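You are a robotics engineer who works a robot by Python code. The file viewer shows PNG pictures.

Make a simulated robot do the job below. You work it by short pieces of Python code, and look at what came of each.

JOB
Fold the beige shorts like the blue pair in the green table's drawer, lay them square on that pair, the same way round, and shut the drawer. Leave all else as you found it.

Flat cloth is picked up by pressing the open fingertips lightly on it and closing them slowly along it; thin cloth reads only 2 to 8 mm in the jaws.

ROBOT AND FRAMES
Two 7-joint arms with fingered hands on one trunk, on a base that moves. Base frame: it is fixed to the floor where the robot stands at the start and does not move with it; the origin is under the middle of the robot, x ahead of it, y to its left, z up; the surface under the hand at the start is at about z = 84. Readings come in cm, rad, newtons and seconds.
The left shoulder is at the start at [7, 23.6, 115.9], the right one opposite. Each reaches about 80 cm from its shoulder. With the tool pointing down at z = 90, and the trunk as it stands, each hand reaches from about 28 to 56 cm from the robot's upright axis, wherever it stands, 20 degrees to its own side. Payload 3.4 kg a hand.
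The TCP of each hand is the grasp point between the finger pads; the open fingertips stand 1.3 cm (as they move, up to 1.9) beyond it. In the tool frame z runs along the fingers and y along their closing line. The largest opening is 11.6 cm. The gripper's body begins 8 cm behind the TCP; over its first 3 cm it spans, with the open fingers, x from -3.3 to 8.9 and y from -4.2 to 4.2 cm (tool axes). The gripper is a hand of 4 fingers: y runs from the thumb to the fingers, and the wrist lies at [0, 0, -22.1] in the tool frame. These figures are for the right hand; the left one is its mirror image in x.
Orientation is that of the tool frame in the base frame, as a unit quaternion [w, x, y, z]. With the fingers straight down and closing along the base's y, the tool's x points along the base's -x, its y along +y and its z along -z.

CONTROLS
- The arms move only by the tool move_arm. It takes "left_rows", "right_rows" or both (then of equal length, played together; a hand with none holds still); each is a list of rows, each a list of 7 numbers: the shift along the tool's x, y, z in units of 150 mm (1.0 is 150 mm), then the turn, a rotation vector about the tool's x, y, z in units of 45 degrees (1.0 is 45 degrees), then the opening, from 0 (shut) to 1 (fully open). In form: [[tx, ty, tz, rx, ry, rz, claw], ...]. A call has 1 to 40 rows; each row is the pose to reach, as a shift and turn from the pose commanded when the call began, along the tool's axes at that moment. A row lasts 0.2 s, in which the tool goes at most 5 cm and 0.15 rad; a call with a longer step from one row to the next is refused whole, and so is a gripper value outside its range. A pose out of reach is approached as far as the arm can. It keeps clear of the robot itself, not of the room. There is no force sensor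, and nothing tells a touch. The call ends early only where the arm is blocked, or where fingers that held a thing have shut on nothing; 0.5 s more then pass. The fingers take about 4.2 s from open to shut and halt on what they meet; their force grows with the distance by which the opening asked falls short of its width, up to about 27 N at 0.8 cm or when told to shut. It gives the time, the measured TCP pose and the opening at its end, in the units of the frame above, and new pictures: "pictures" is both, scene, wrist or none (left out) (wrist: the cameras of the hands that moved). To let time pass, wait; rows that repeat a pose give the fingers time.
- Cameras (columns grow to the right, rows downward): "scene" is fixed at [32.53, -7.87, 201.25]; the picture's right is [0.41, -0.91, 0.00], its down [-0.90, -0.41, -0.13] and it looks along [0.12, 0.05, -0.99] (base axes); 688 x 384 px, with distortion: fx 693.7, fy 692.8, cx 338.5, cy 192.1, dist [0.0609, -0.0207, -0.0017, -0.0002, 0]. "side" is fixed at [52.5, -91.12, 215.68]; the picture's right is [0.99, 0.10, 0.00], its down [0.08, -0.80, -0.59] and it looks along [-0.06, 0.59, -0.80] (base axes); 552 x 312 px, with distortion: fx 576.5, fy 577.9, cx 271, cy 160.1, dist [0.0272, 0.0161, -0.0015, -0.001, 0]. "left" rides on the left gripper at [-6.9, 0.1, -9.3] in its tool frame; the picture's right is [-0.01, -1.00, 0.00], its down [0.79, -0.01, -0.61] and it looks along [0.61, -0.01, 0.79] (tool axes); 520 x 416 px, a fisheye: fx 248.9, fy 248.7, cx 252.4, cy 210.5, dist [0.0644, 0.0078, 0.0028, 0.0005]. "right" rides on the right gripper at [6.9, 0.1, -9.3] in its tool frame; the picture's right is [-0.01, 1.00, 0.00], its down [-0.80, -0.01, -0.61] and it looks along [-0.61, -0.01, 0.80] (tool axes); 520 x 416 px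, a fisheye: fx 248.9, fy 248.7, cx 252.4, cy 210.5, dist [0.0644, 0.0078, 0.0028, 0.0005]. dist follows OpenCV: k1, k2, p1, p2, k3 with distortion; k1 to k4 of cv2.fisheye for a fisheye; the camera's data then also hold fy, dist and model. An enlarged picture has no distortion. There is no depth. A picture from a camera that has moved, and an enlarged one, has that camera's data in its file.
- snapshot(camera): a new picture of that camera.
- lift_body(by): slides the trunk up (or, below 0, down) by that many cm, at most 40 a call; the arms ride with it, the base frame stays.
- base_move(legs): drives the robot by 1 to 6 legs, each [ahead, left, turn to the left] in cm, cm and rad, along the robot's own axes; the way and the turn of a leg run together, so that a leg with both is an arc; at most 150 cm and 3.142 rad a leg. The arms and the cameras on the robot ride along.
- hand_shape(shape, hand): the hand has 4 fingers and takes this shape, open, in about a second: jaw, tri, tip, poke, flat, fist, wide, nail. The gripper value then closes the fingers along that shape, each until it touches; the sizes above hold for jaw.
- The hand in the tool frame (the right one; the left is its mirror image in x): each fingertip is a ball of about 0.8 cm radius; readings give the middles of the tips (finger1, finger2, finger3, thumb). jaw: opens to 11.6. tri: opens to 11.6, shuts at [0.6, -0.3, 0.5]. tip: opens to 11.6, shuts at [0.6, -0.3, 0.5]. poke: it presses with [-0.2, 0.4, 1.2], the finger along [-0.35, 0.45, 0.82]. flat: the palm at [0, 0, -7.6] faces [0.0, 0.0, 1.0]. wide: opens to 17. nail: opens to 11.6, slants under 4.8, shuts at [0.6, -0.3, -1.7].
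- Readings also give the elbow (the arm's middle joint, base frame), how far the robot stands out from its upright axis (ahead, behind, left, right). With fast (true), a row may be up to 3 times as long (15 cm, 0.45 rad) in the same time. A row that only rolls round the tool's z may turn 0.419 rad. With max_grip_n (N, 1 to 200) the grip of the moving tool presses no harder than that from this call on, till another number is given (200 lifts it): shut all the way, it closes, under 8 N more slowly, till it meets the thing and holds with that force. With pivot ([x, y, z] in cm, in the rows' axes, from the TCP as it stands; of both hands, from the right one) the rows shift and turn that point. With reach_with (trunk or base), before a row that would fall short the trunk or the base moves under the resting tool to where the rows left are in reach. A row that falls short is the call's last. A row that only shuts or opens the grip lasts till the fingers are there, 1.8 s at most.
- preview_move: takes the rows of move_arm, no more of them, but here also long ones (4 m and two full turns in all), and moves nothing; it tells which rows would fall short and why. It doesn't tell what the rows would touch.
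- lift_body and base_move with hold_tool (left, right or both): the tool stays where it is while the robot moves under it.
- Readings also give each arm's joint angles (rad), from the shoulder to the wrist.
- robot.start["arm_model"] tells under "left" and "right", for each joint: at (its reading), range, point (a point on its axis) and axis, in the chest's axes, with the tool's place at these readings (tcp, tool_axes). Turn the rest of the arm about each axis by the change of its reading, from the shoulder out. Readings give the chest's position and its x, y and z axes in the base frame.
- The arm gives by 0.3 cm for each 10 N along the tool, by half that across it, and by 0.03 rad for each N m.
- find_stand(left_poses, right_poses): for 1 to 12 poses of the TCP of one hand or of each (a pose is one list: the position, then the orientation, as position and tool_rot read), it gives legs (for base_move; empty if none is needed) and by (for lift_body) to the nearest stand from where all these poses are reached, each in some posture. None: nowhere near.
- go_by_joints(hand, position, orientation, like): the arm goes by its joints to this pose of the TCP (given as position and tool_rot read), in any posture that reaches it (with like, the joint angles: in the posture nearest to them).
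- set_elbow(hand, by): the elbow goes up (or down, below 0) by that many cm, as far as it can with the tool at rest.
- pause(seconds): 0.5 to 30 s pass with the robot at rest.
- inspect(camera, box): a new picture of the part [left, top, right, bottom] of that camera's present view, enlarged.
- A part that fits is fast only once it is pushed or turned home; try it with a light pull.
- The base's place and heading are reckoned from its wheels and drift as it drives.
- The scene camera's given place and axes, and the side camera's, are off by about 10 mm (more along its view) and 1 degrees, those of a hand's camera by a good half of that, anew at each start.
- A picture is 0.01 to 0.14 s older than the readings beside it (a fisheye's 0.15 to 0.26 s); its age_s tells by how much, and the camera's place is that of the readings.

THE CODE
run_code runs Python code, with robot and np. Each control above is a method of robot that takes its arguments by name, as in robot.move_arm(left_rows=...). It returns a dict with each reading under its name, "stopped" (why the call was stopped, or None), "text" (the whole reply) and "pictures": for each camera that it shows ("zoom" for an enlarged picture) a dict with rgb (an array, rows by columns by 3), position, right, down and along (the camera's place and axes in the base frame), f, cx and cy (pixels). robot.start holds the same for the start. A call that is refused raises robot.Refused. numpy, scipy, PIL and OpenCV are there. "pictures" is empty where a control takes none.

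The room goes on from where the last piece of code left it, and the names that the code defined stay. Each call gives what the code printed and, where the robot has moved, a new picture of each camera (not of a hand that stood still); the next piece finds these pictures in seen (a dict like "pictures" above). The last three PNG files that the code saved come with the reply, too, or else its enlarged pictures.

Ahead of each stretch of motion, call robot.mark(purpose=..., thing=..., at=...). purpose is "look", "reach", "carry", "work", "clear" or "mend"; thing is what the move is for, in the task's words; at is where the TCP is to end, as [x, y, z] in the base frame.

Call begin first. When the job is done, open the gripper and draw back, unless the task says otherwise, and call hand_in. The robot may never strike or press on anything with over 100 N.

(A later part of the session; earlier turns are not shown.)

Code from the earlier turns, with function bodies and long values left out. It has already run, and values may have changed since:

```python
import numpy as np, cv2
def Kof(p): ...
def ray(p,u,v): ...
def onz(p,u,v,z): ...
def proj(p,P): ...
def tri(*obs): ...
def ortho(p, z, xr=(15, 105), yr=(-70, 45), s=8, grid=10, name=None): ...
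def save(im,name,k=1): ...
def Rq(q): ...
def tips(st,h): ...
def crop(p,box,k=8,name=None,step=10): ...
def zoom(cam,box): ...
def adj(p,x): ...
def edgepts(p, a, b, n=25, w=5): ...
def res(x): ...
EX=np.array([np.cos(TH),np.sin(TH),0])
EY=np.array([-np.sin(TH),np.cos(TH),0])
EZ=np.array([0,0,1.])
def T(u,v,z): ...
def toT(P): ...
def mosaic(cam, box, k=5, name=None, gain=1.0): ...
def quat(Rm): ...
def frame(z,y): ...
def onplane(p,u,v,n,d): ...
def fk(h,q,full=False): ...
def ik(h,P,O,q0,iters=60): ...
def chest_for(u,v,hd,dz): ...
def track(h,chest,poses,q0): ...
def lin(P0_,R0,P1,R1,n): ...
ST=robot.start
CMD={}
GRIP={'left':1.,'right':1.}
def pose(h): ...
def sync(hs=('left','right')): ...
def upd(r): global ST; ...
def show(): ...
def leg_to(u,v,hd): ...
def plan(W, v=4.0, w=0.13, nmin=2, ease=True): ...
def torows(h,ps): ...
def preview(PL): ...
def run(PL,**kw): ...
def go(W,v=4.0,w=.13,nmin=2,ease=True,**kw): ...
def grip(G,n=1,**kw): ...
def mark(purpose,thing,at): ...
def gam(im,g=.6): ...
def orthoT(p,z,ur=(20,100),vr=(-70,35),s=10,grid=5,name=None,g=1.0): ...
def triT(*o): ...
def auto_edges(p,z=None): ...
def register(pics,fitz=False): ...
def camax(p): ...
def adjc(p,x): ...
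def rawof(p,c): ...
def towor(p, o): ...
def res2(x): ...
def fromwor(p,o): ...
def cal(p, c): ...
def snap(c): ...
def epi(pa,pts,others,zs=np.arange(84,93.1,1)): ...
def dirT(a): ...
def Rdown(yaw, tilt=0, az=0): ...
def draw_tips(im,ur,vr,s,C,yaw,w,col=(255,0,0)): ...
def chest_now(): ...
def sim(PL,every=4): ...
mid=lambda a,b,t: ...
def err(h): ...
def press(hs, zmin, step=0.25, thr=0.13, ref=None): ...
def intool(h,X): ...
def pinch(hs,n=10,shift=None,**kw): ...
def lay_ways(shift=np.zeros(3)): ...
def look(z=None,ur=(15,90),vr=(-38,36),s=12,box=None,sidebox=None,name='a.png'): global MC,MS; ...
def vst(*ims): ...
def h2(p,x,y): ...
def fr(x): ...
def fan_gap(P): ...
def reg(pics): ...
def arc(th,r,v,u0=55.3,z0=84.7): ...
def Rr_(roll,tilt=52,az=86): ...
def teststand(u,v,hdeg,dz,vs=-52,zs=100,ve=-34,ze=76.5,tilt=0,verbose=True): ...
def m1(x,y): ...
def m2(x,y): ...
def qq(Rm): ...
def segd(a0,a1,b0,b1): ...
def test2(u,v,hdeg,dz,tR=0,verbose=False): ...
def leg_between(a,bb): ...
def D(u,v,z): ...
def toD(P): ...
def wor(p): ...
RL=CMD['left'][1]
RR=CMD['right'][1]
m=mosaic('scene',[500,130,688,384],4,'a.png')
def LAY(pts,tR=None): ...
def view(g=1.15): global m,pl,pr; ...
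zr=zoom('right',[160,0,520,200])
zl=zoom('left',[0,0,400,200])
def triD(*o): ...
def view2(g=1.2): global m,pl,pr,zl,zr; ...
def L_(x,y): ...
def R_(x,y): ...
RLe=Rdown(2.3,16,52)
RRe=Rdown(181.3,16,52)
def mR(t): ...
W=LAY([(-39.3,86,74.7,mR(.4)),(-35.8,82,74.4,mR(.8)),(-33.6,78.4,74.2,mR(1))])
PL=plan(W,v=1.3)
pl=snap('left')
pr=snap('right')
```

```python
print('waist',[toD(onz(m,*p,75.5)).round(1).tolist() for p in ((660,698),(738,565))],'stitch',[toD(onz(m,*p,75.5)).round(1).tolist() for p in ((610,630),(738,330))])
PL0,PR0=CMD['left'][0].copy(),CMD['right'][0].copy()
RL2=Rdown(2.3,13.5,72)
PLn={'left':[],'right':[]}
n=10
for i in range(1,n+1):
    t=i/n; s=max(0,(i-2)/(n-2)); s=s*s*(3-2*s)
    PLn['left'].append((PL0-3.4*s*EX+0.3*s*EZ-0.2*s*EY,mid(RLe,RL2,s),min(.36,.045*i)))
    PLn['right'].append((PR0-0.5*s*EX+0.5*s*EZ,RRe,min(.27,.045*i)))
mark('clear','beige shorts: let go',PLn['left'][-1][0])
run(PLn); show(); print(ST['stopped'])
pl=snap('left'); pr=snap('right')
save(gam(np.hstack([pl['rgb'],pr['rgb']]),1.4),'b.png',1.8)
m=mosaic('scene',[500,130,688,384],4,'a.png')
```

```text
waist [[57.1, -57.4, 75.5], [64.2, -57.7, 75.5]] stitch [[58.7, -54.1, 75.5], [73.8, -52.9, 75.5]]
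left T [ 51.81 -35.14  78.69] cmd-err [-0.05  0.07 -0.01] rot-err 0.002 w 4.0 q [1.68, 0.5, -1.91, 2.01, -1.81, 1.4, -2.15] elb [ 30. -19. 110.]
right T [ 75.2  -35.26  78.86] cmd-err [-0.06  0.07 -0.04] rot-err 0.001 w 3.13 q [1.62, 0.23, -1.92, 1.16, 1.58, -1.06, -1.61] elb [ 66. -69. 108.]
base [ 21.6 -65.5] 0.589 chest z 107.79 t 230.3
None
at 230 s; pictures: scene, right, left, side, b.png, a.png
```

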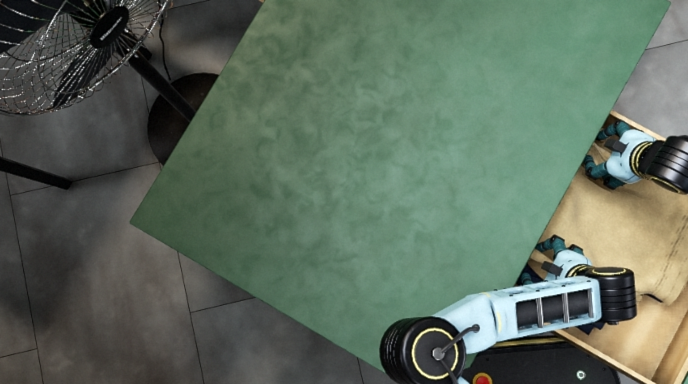

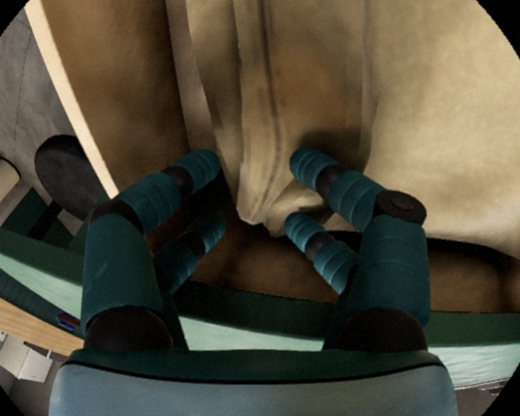

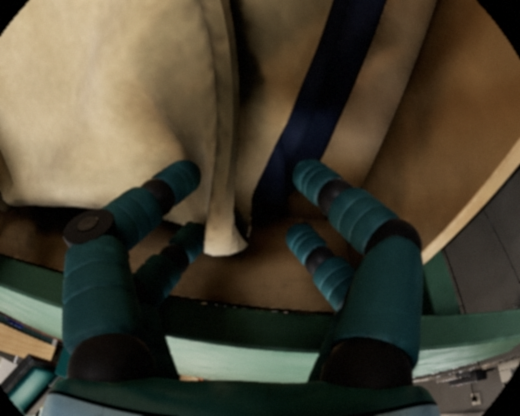

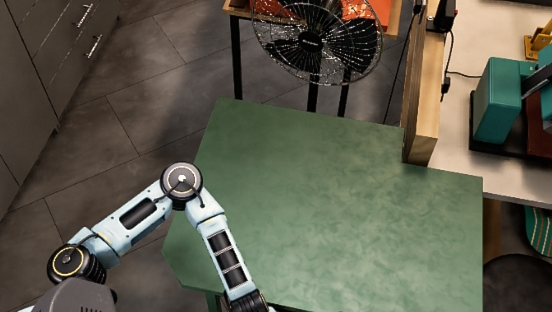

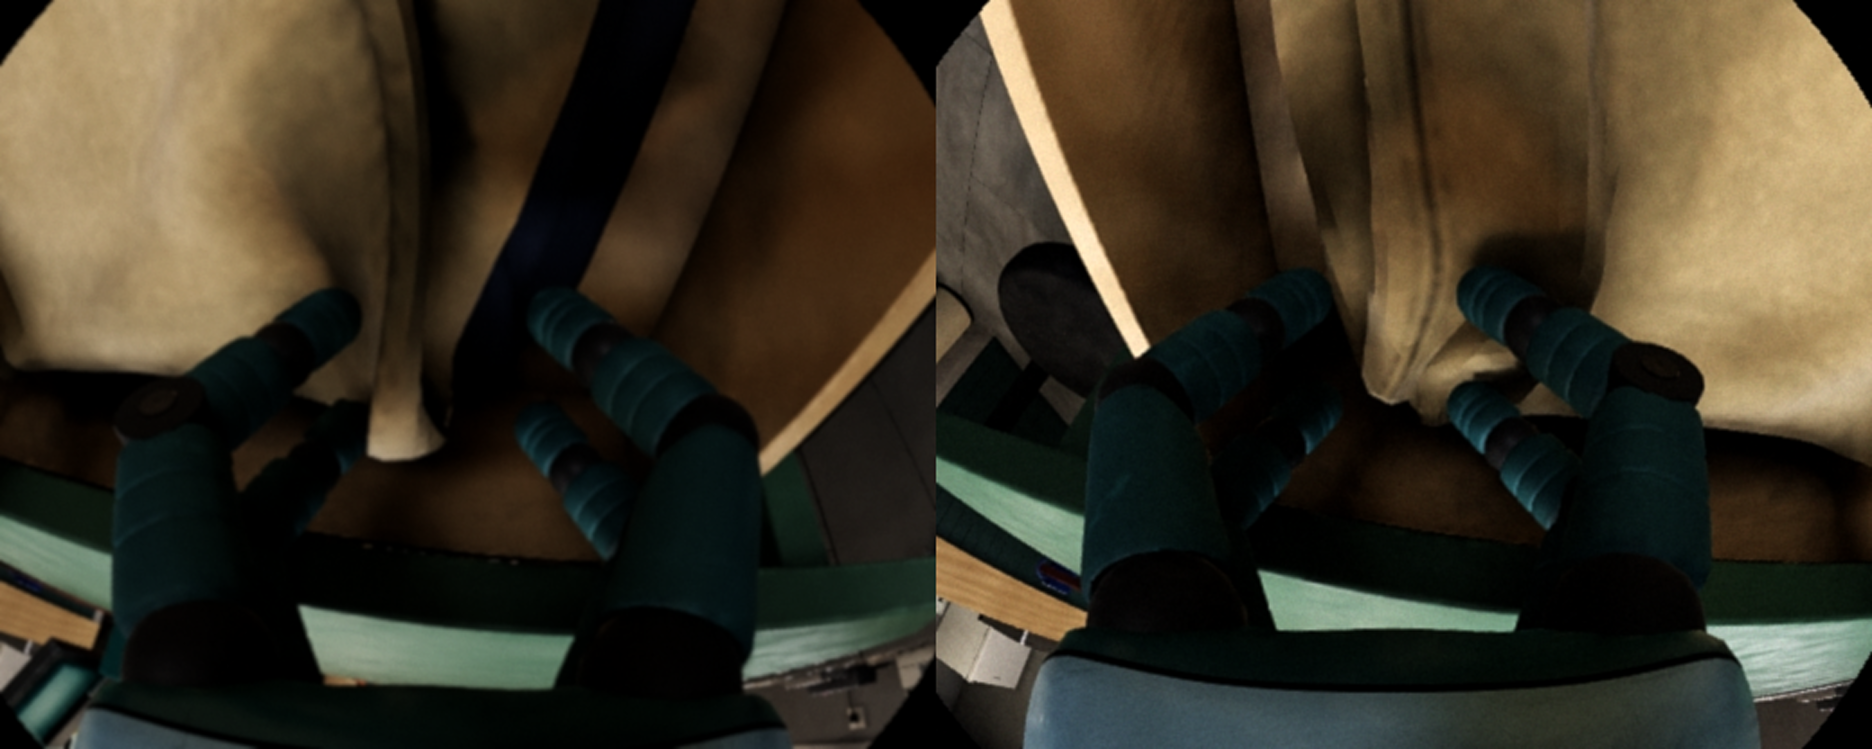

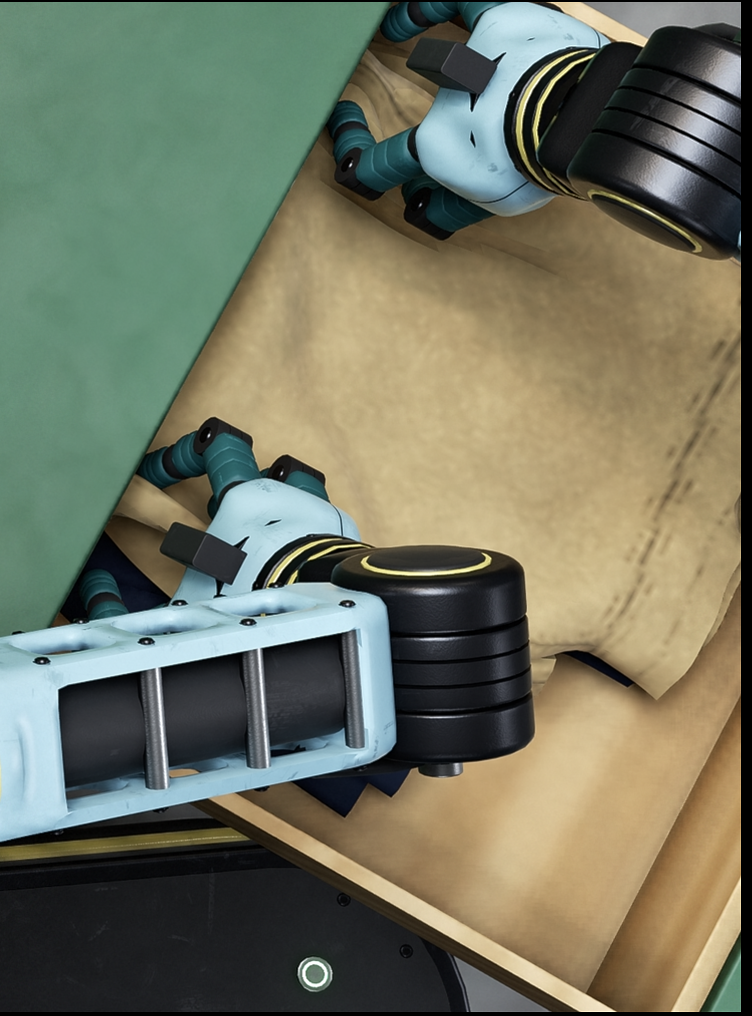

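```python
z1=cal(zoom('right',[400,150,520,300]),'right'); z2=cal(zoom('left',[120,100,360,290]),'left'); z3=cal(zoom('scene',[505,215,585,300]),'scene')
save(gam(z1['rgb'],1.7),'a.png',2); save(gam(z2['rgb'],1.6),'b.png',2); save(z3['rgb'],'c.png',2)
P,Rm=pose('left'); print([toD(P+Rm.apply(t)).round(1).tolist() for t in ST['left_fingertips']])
```

```text
[[53.3, -35.4, 78.1], [53.0, -31.7, 78.8], [47.4, -32.0, 78.4], [47.4, -35.7, 77.5]]
at 230 s; pictures: a.png, b.png, c.png
```

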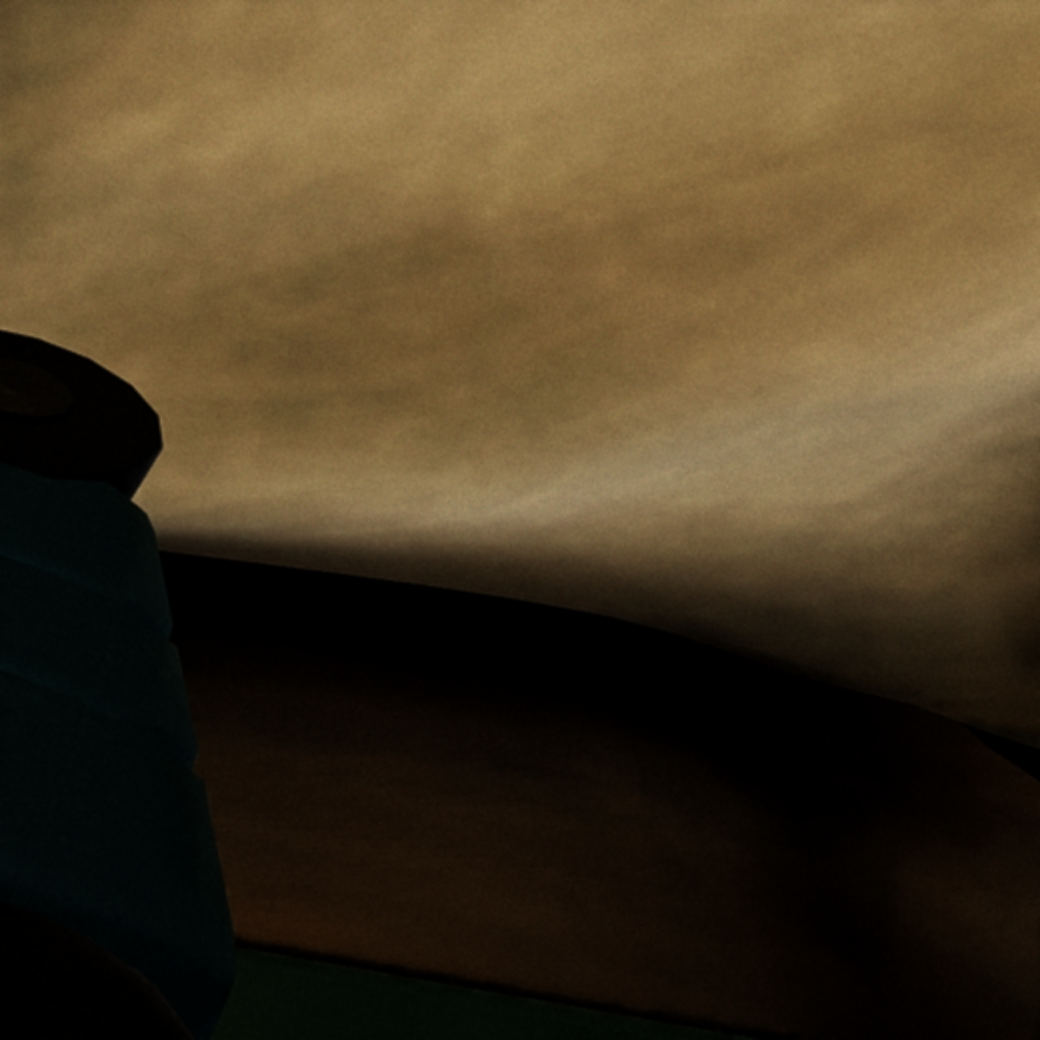

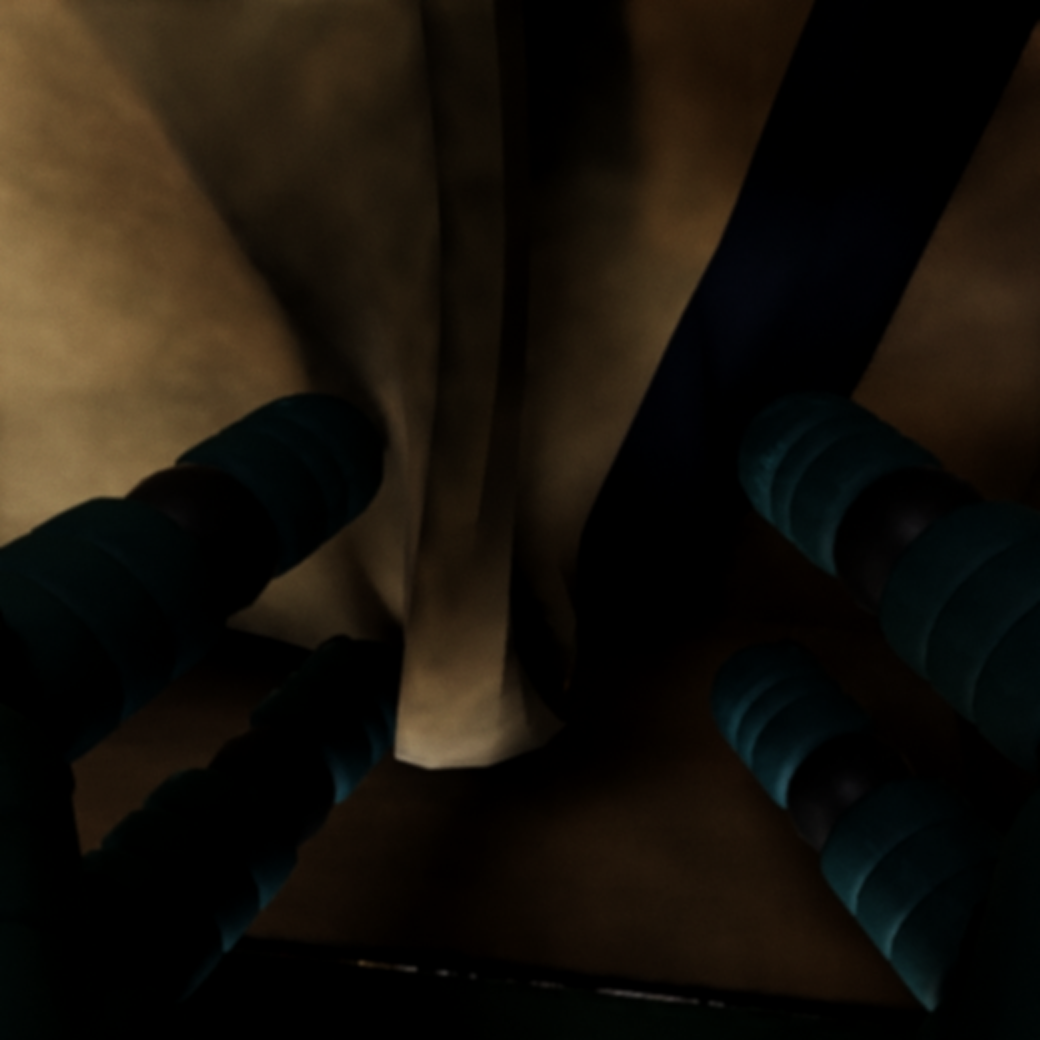

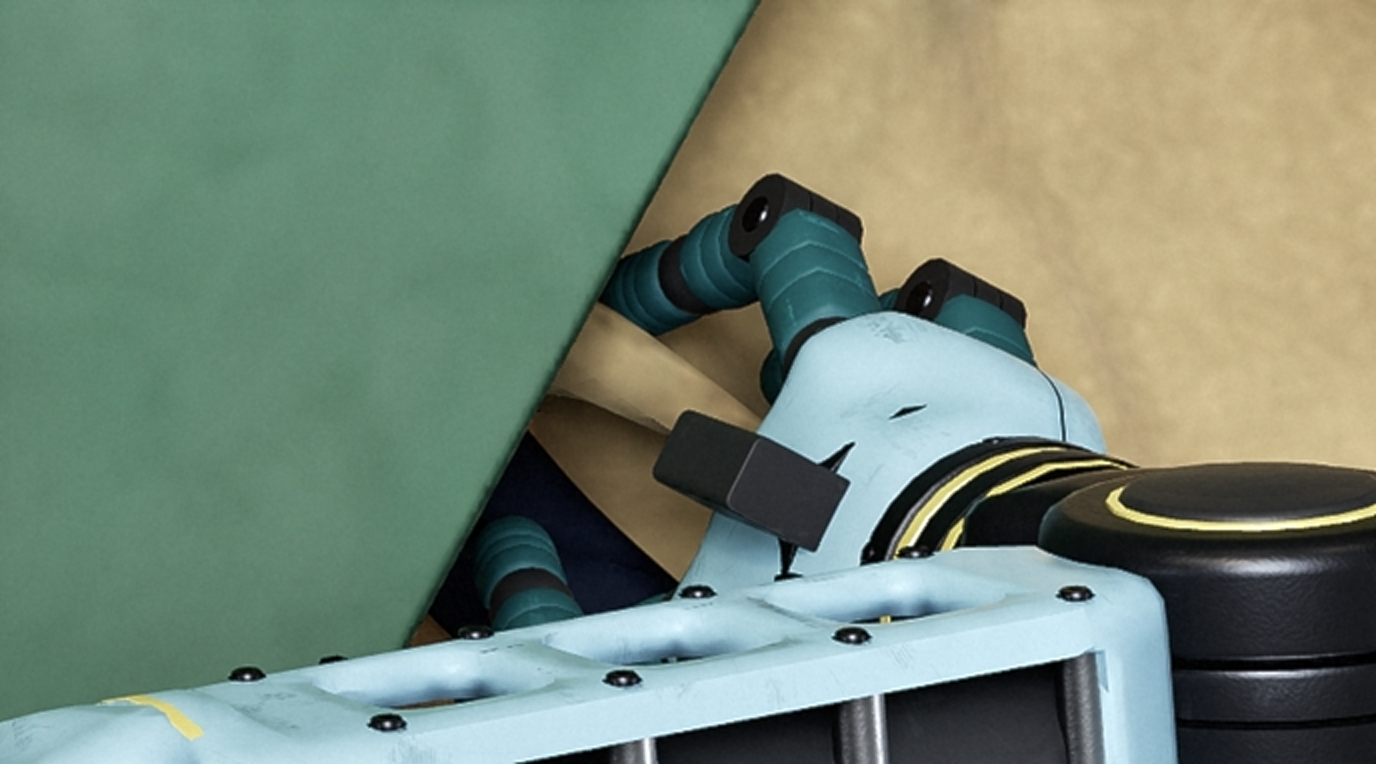

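```python
def lean(yaw,tu,tv):
    return Rdown(yaw,np.degrees(np.arctan(np.hypot(np.tan(np.radians(tu)),np.tan(np.radians(tv))))),np.degrees(np.arctan2(np.tan(np.radians(tv)),np.tan(np.radians(tu)))))
def tcp_for_tip(X,Rm,g,side=1):
    return X-Rm.apply([0,side*(0.8+5.8*g),0.3])
pts=[((52.6,-33.9,79.2),-6,.33),((51.4,-34.0,79.3),-15,.26),((50.2,-34.0,78.3),-21,.2),((49.5,-34.0,76.9),-22,.17)]
W={'left':[],'right':[]}
Rv=Rdown(181.3,8,60)
for k,(X,tu,g) in enumerate(pts):
    Rm=lean(2.3,tu,12)
    W['left'].append((tcp_for_tip(D(*X),Rm,g),Rm,g))
W['right']=[(D(73.6,-35,83),RRe,.27),(D(73.6,-38.5,88),RRe,.27),(D(73.6,-43,93),mid(RRe,Rv,.5),.27),(D(73.6,-47,96),Rv,.27)]
PLn={h:[] for h in W}
for h in W:
    prev=(CMD[h][0],CMD[h][1],GRIP[h])
    for (P,Rm,g) in W[h]:
        for i in range(1,4):
            t=i/3; PLn[h].append((prev[0]+(P-prev[0])*t,mid(prev[1],Rm,t),prev[2]+(g-prev[2])*t))
        prev=(P,Rm,g)
preview(PLn); sim(PLn,3)
print([toD(p[0]).round(1).tolist() for p in PLn['left'][2::3]])
```

```text
every row is in reach
left fingertips at the last pose, as now bent (base frame): [[47.1, -43.0, 75.9], [47.5, -39.3, 76.7], [42.2, -39.1, 78.8], [41.7, -42.8, 78.0]]
right fingertips at the last pose, as now bent (base frame): [[65.9, -58.9, 95.1], [66.3, -55.2, 95.5], [71.0, -55.7, 95.9], [70.7, -59.3, 95.4]]
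left 2 [ 51. -35.  80.] [ 1.67  0.41 -1.88  1.84 -1.62  1.52 -2.27] err 0.0 elb [ 32. -21. 110.] 40
left 5 [ 51. -36.  80.] [ 1.66  0.34 -1.87  1.71 -1.49  1.62 -2.34] err 0.0 elb [ 33. -22. 109.] 42
left 8 [ 50. -36.  79.] [ 1.63  0.29 -1.88  1.63 -1.44  1.68 -2.38] err 0.02 elb [ 34. -23. 108.] 44
left 11 [ 50. -36.  78.] [ 1.6   0.29 -1.9   1.62 -1.46  1.66 -2.38] err 0.0 elb [ 34. -23. 108.] 44
right 2 [ 75. -37.  83.] [ 1.7   0.3  -1.89  1.26  1.61 -1.12 -1.61] err 0.02 elb [ 66. -71. 110.] 50
right 5 [ 75. -40.  88.] [ 1.82  0.45 -1.87  1.44  1.64 -1.19 -1.59] err 0.0 elb [ 67. -75. 113.] 47
right 8 [ 75. -45.  93.] [ 1.91  0.57 -1.83  1.52  1.75 -1.34 -1.65] err 0.0 elb [ 67. -79. 115.] 46
right 11 [ 75. -49.  96.] [ 1.97  0.66 -1.8   1.56  1.83 -1.47 -1.71] err 0.0 elb [ 67. -81. 116.] 45
[[49.9, -34.1, 79.7], [49.2, -34.2, 80.1], [48.5, -34.2, 79.2], [48.0, -34.2, 77.8]]
at 230 s; pictures: scene, side
```

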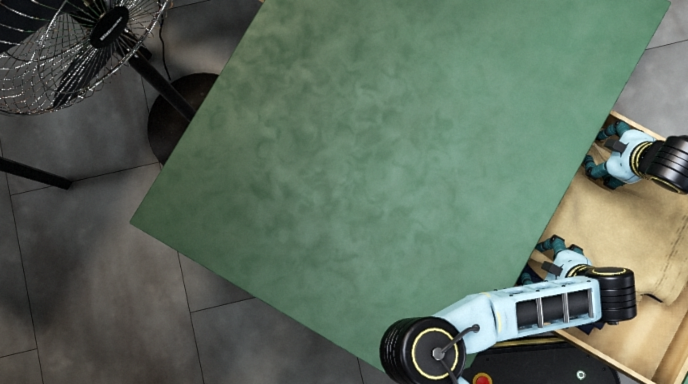

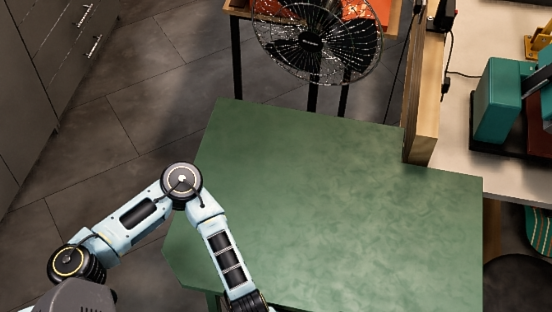

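```python
mark('work','beige shorts: smooth the side seam flat',PLn['left'][-1][0])
run(PLn); show(); print(ST['stopped'])
pl=snap('left'); pr=snap('right')
save(gam(np.hstack([pl['rgb'],pr['rgb']]),.8),'b.png',1.8)
m=mosaic('scene',[500,130,688,384],4,'a.png')
zr=cal(zoom('right',[200,0,520,260]),'right'); save(gam(zr['rgb'],.9),'c.png',2)
```

```text
left T [ 49.43 -35.51  77.82] cmd-err [-0.08  0.02  0.01] rot-err 0.002 w 2.0 q [1.6, 0.3, -1.9, 1.64, -1.46, 1.66, -2.38] elb [ 34. -23. 108.]
right T [ 74.94 -48.66  95.94] cmd-err [-0.01  0.06 -0.06] rot-err 0.004 w 3.13 q [1.98, 0.66, -1.8, 1.57, 1.83, -1.47, -1.7] elb [ 67. -81. 116.]
base [ 21.6 -65.5] 0.589 chest z 107.88 t 233.5
None
at 233 s; pictures: scene, right, left, side, b.png, a.png, c.png
```

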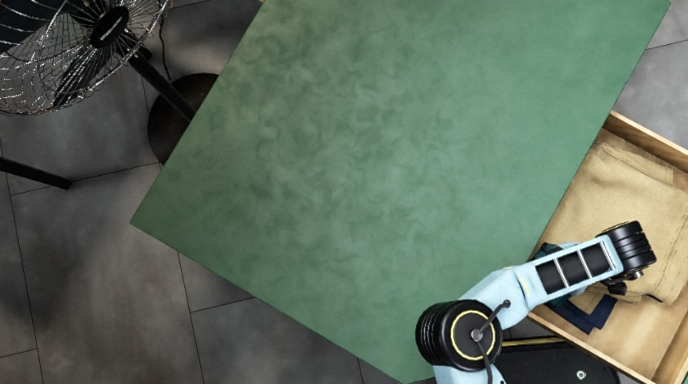

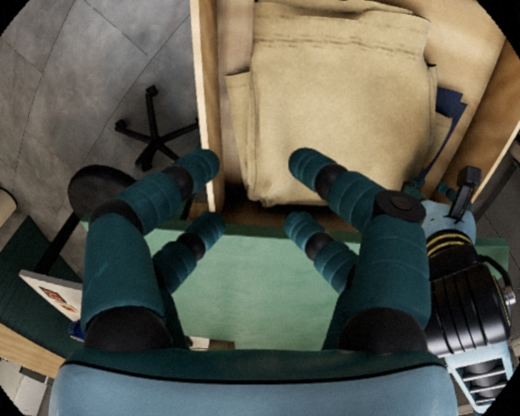

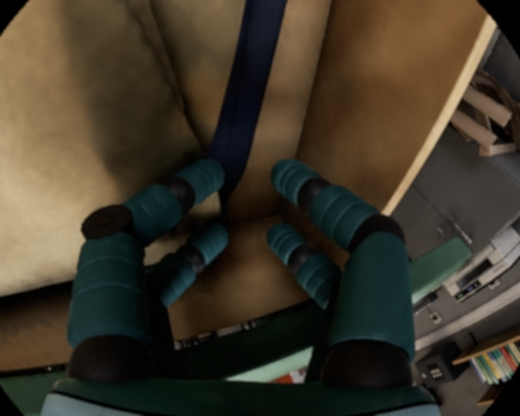

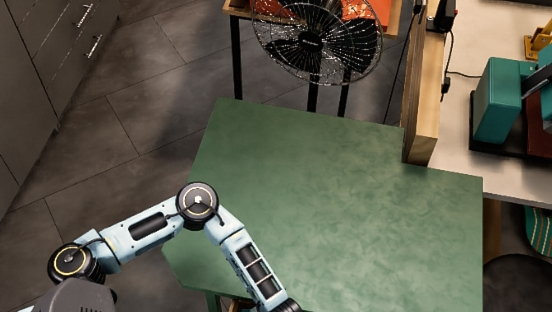

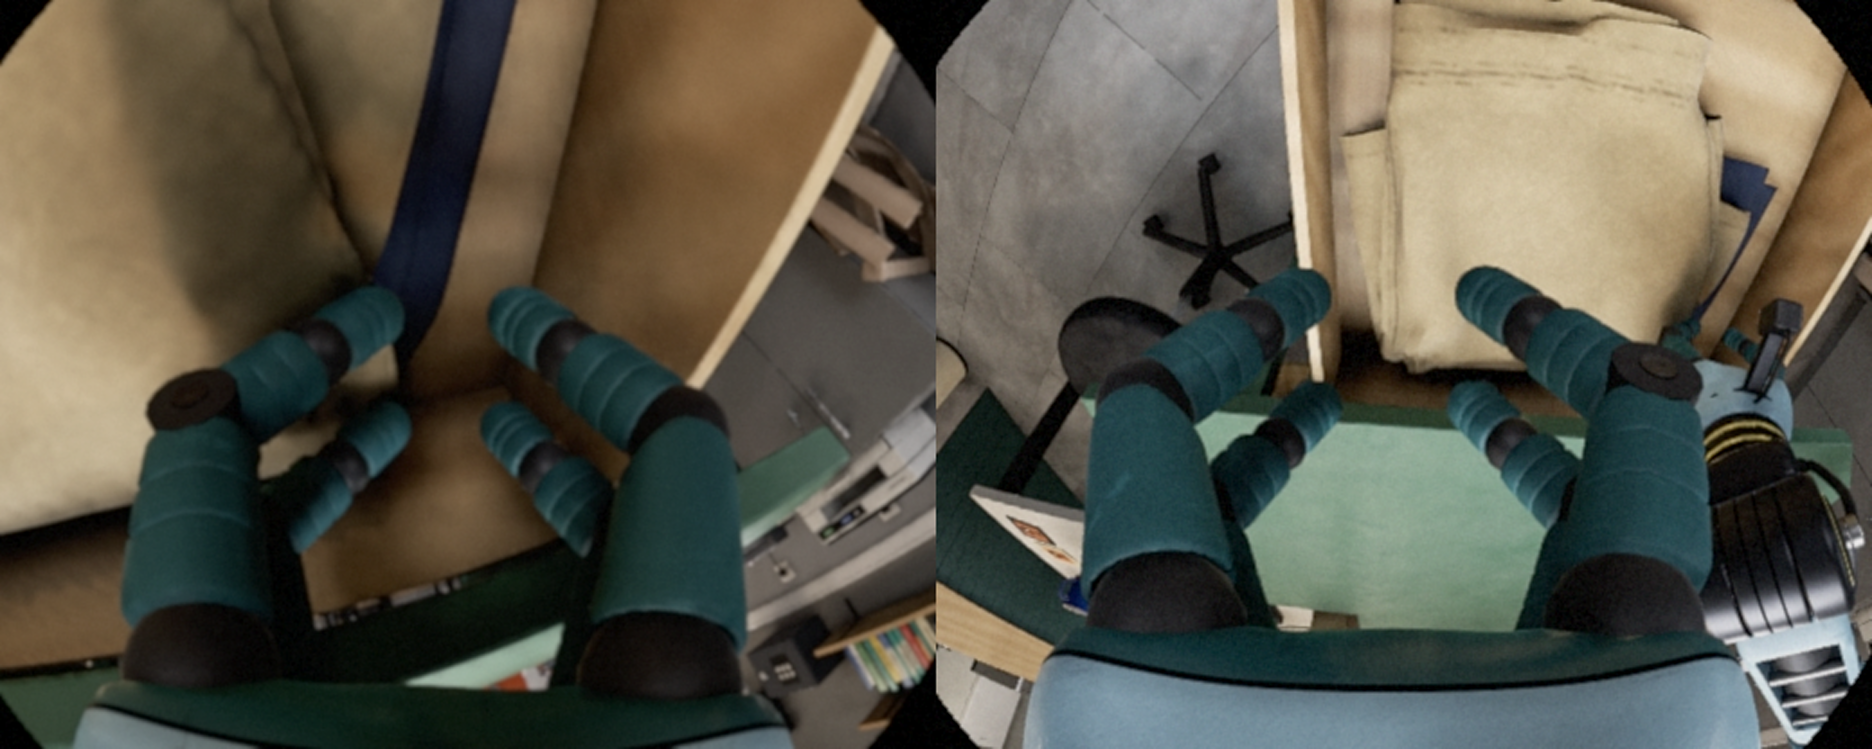

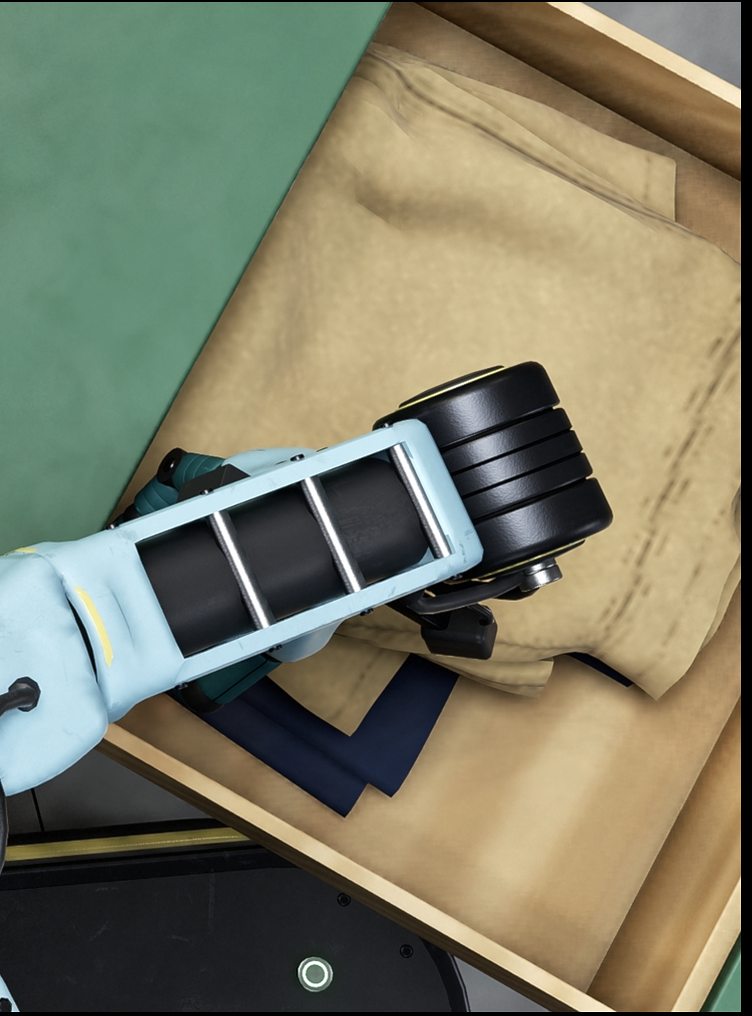

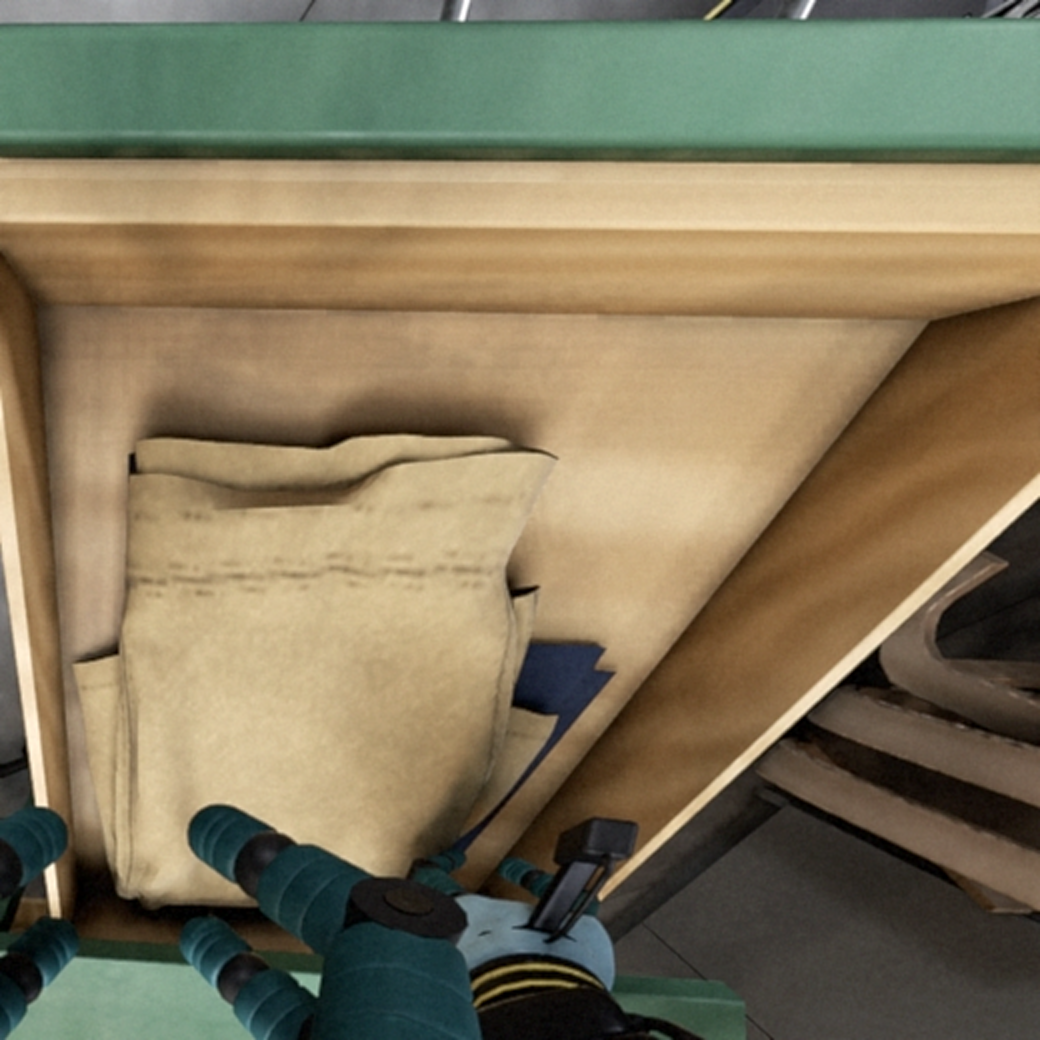

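```python
Rl0=CMD['left'][1]
W={'left':[(D(48.3,-35.5,83),Rl0,.2),(D(47.5,-39,90),mid(Rl0,Rdown(2.3,6,60),.5),.4),(D(46,-44,97),Rdown(2.3,6,60),.6)]}
PL=plan(W,v=3); preview(PL)
mark('clear','beige shorts: draw the left hand back',W['left'][-1][0])
run(PL); show(); print(ST['stopped'])
zl=cal(zoom('left',[40,0,360,260]),'left'); zr=cal(zoom('right',[200,0,520,260]),'right')
m=mosaic('scene',[500,130,688,384],4)
def orthoD(p,z,ur=(40,83),vr=(-64,-25),s=20,grid=2,g=1.0): return orthoT(wor(p),z,ur,vr,s,grid,None,g)
save(np.hstack([orthoD(zl,75.3,g=.9),orthoD(zr,75.3,g=.9)]),'a.png')
save(orthoD(m,75.3),'b.png')
save(gam(zl['rgb'],.9),'c.png',2)
```

```text
every row is in reach
left fingertips at the last pose, as now bent (base frame): [[43.2, -52.6, 96.4], [43.5, -48.8, 96.9], [39.9, -48.5, 96.6], [39.6, -52.3, 96.2]]
left T [ 47.34 -45.19  97.03] cmd-err [-0.06  0.09  0.03] rot-err 0.003 w 7.06 q [1.93, 0.43, -1.49, 2.11, -1.26, 1.65, -2.0] elb [ 30. -21. 117.]
right T [ 74.95 -48.65  95.93] cmd-err [ 0.    0.07 -0.07] rot-err 0.004 w 3.13 q [1.98, 0.66, -1.8, 1.56, 1.83, -1.47, -1.7] elb [ 67. -81. 116.]
base [ 21.6 -65.5] 0.589 chest z 107.83 t 236.1
None
at 236 s; pictures: scene, left, side, a.png, b.png, c.png
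```

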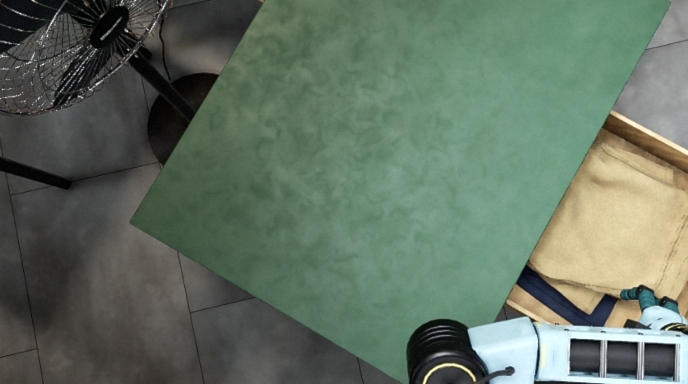

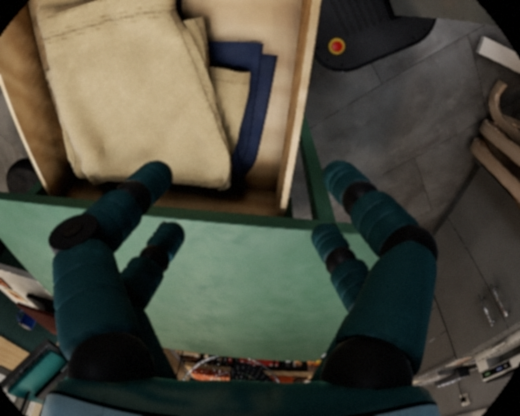

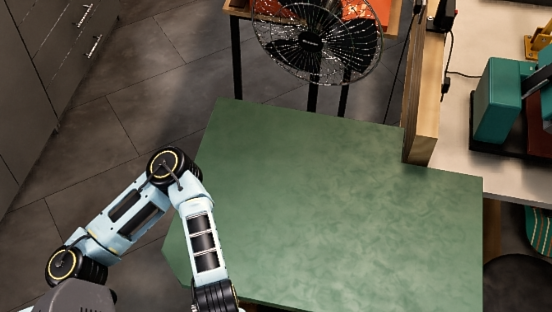

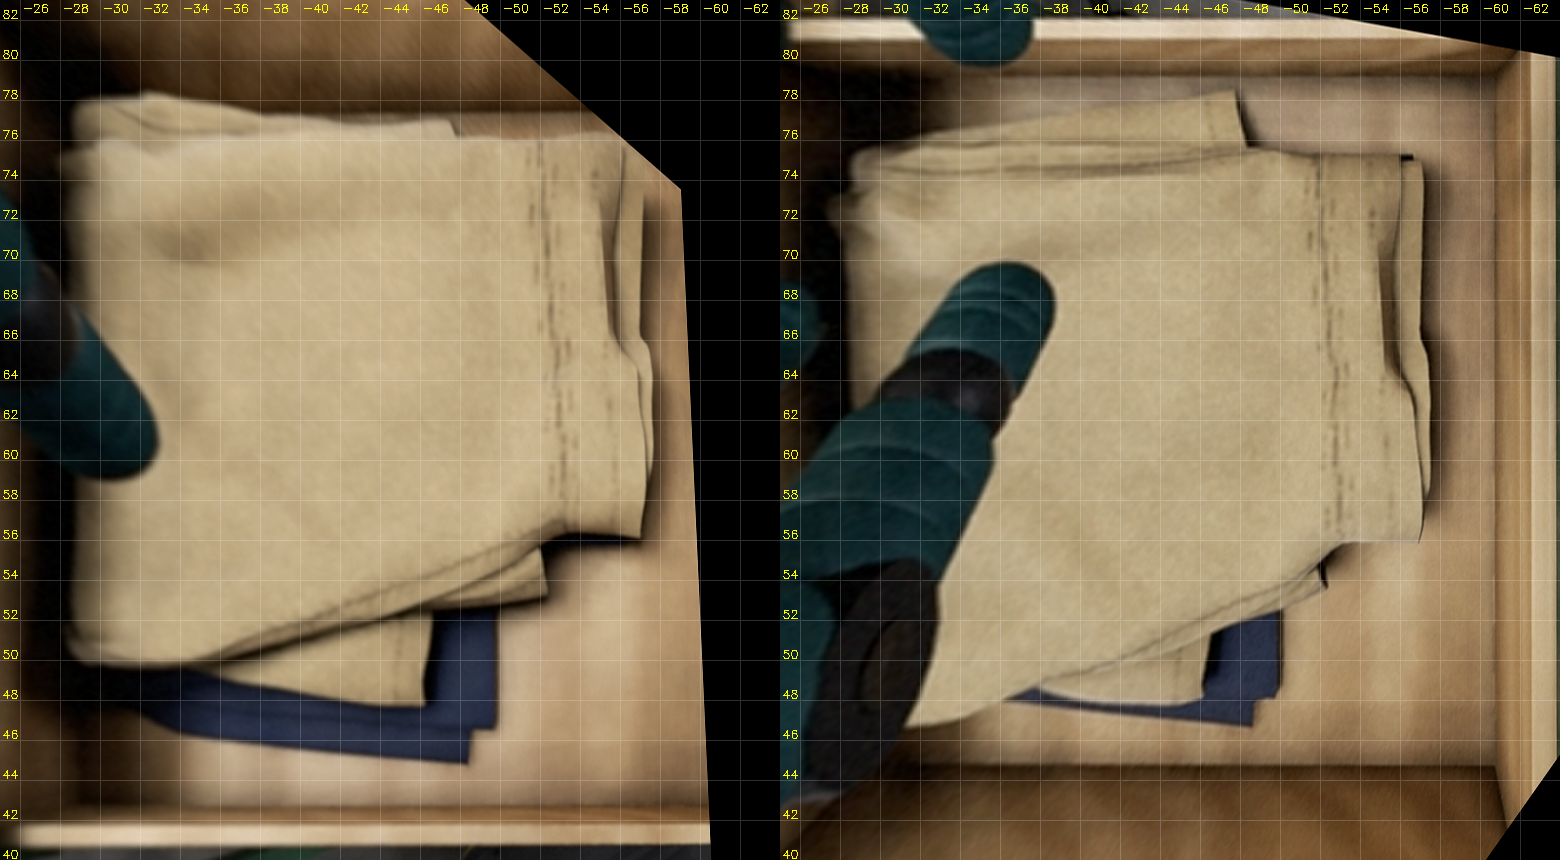

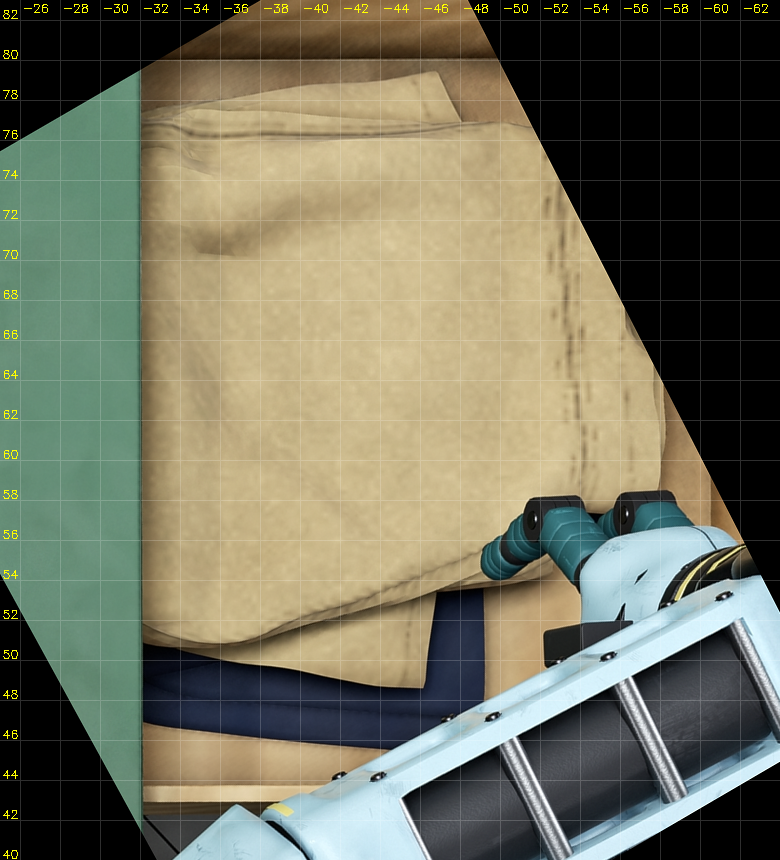

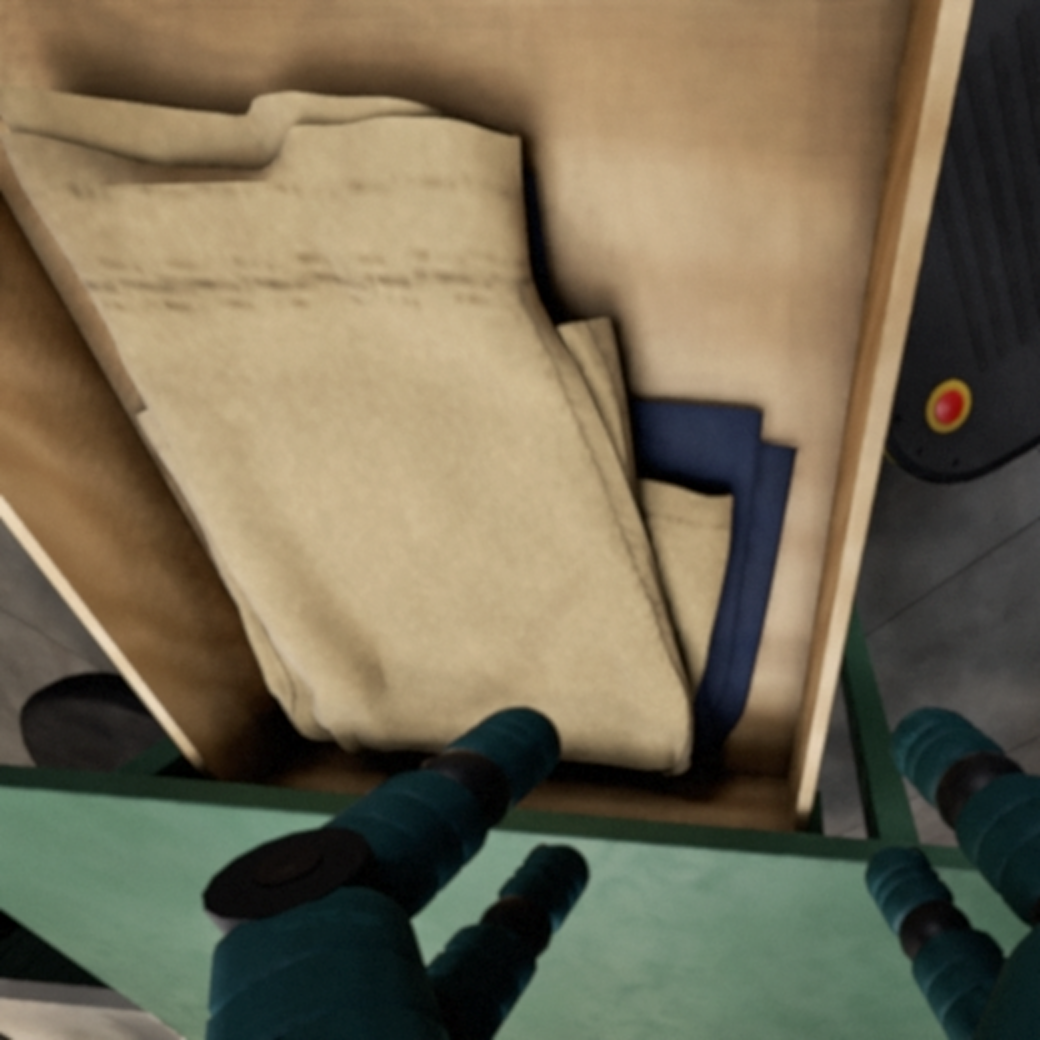

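```python
z1=cal(zoom('left',[160,0,280,100]),'left'); z2=cal(zoom('right',[385,20,475,120]),'right')
save(gam(z1['rgb'],.85),'a.png',2); save(gam(z2['rgb'],.85),'b.png',2)
save(np.hstack([orthoD(z1,74.5,(44,60),(-59,-43),45,1,.85),orthoD(z2,74.5,(44,60),(-59,-43),45,1,.85)]),'c.png')
```

```text
at 236 s; pictures: a.png, b.png, c.png
```

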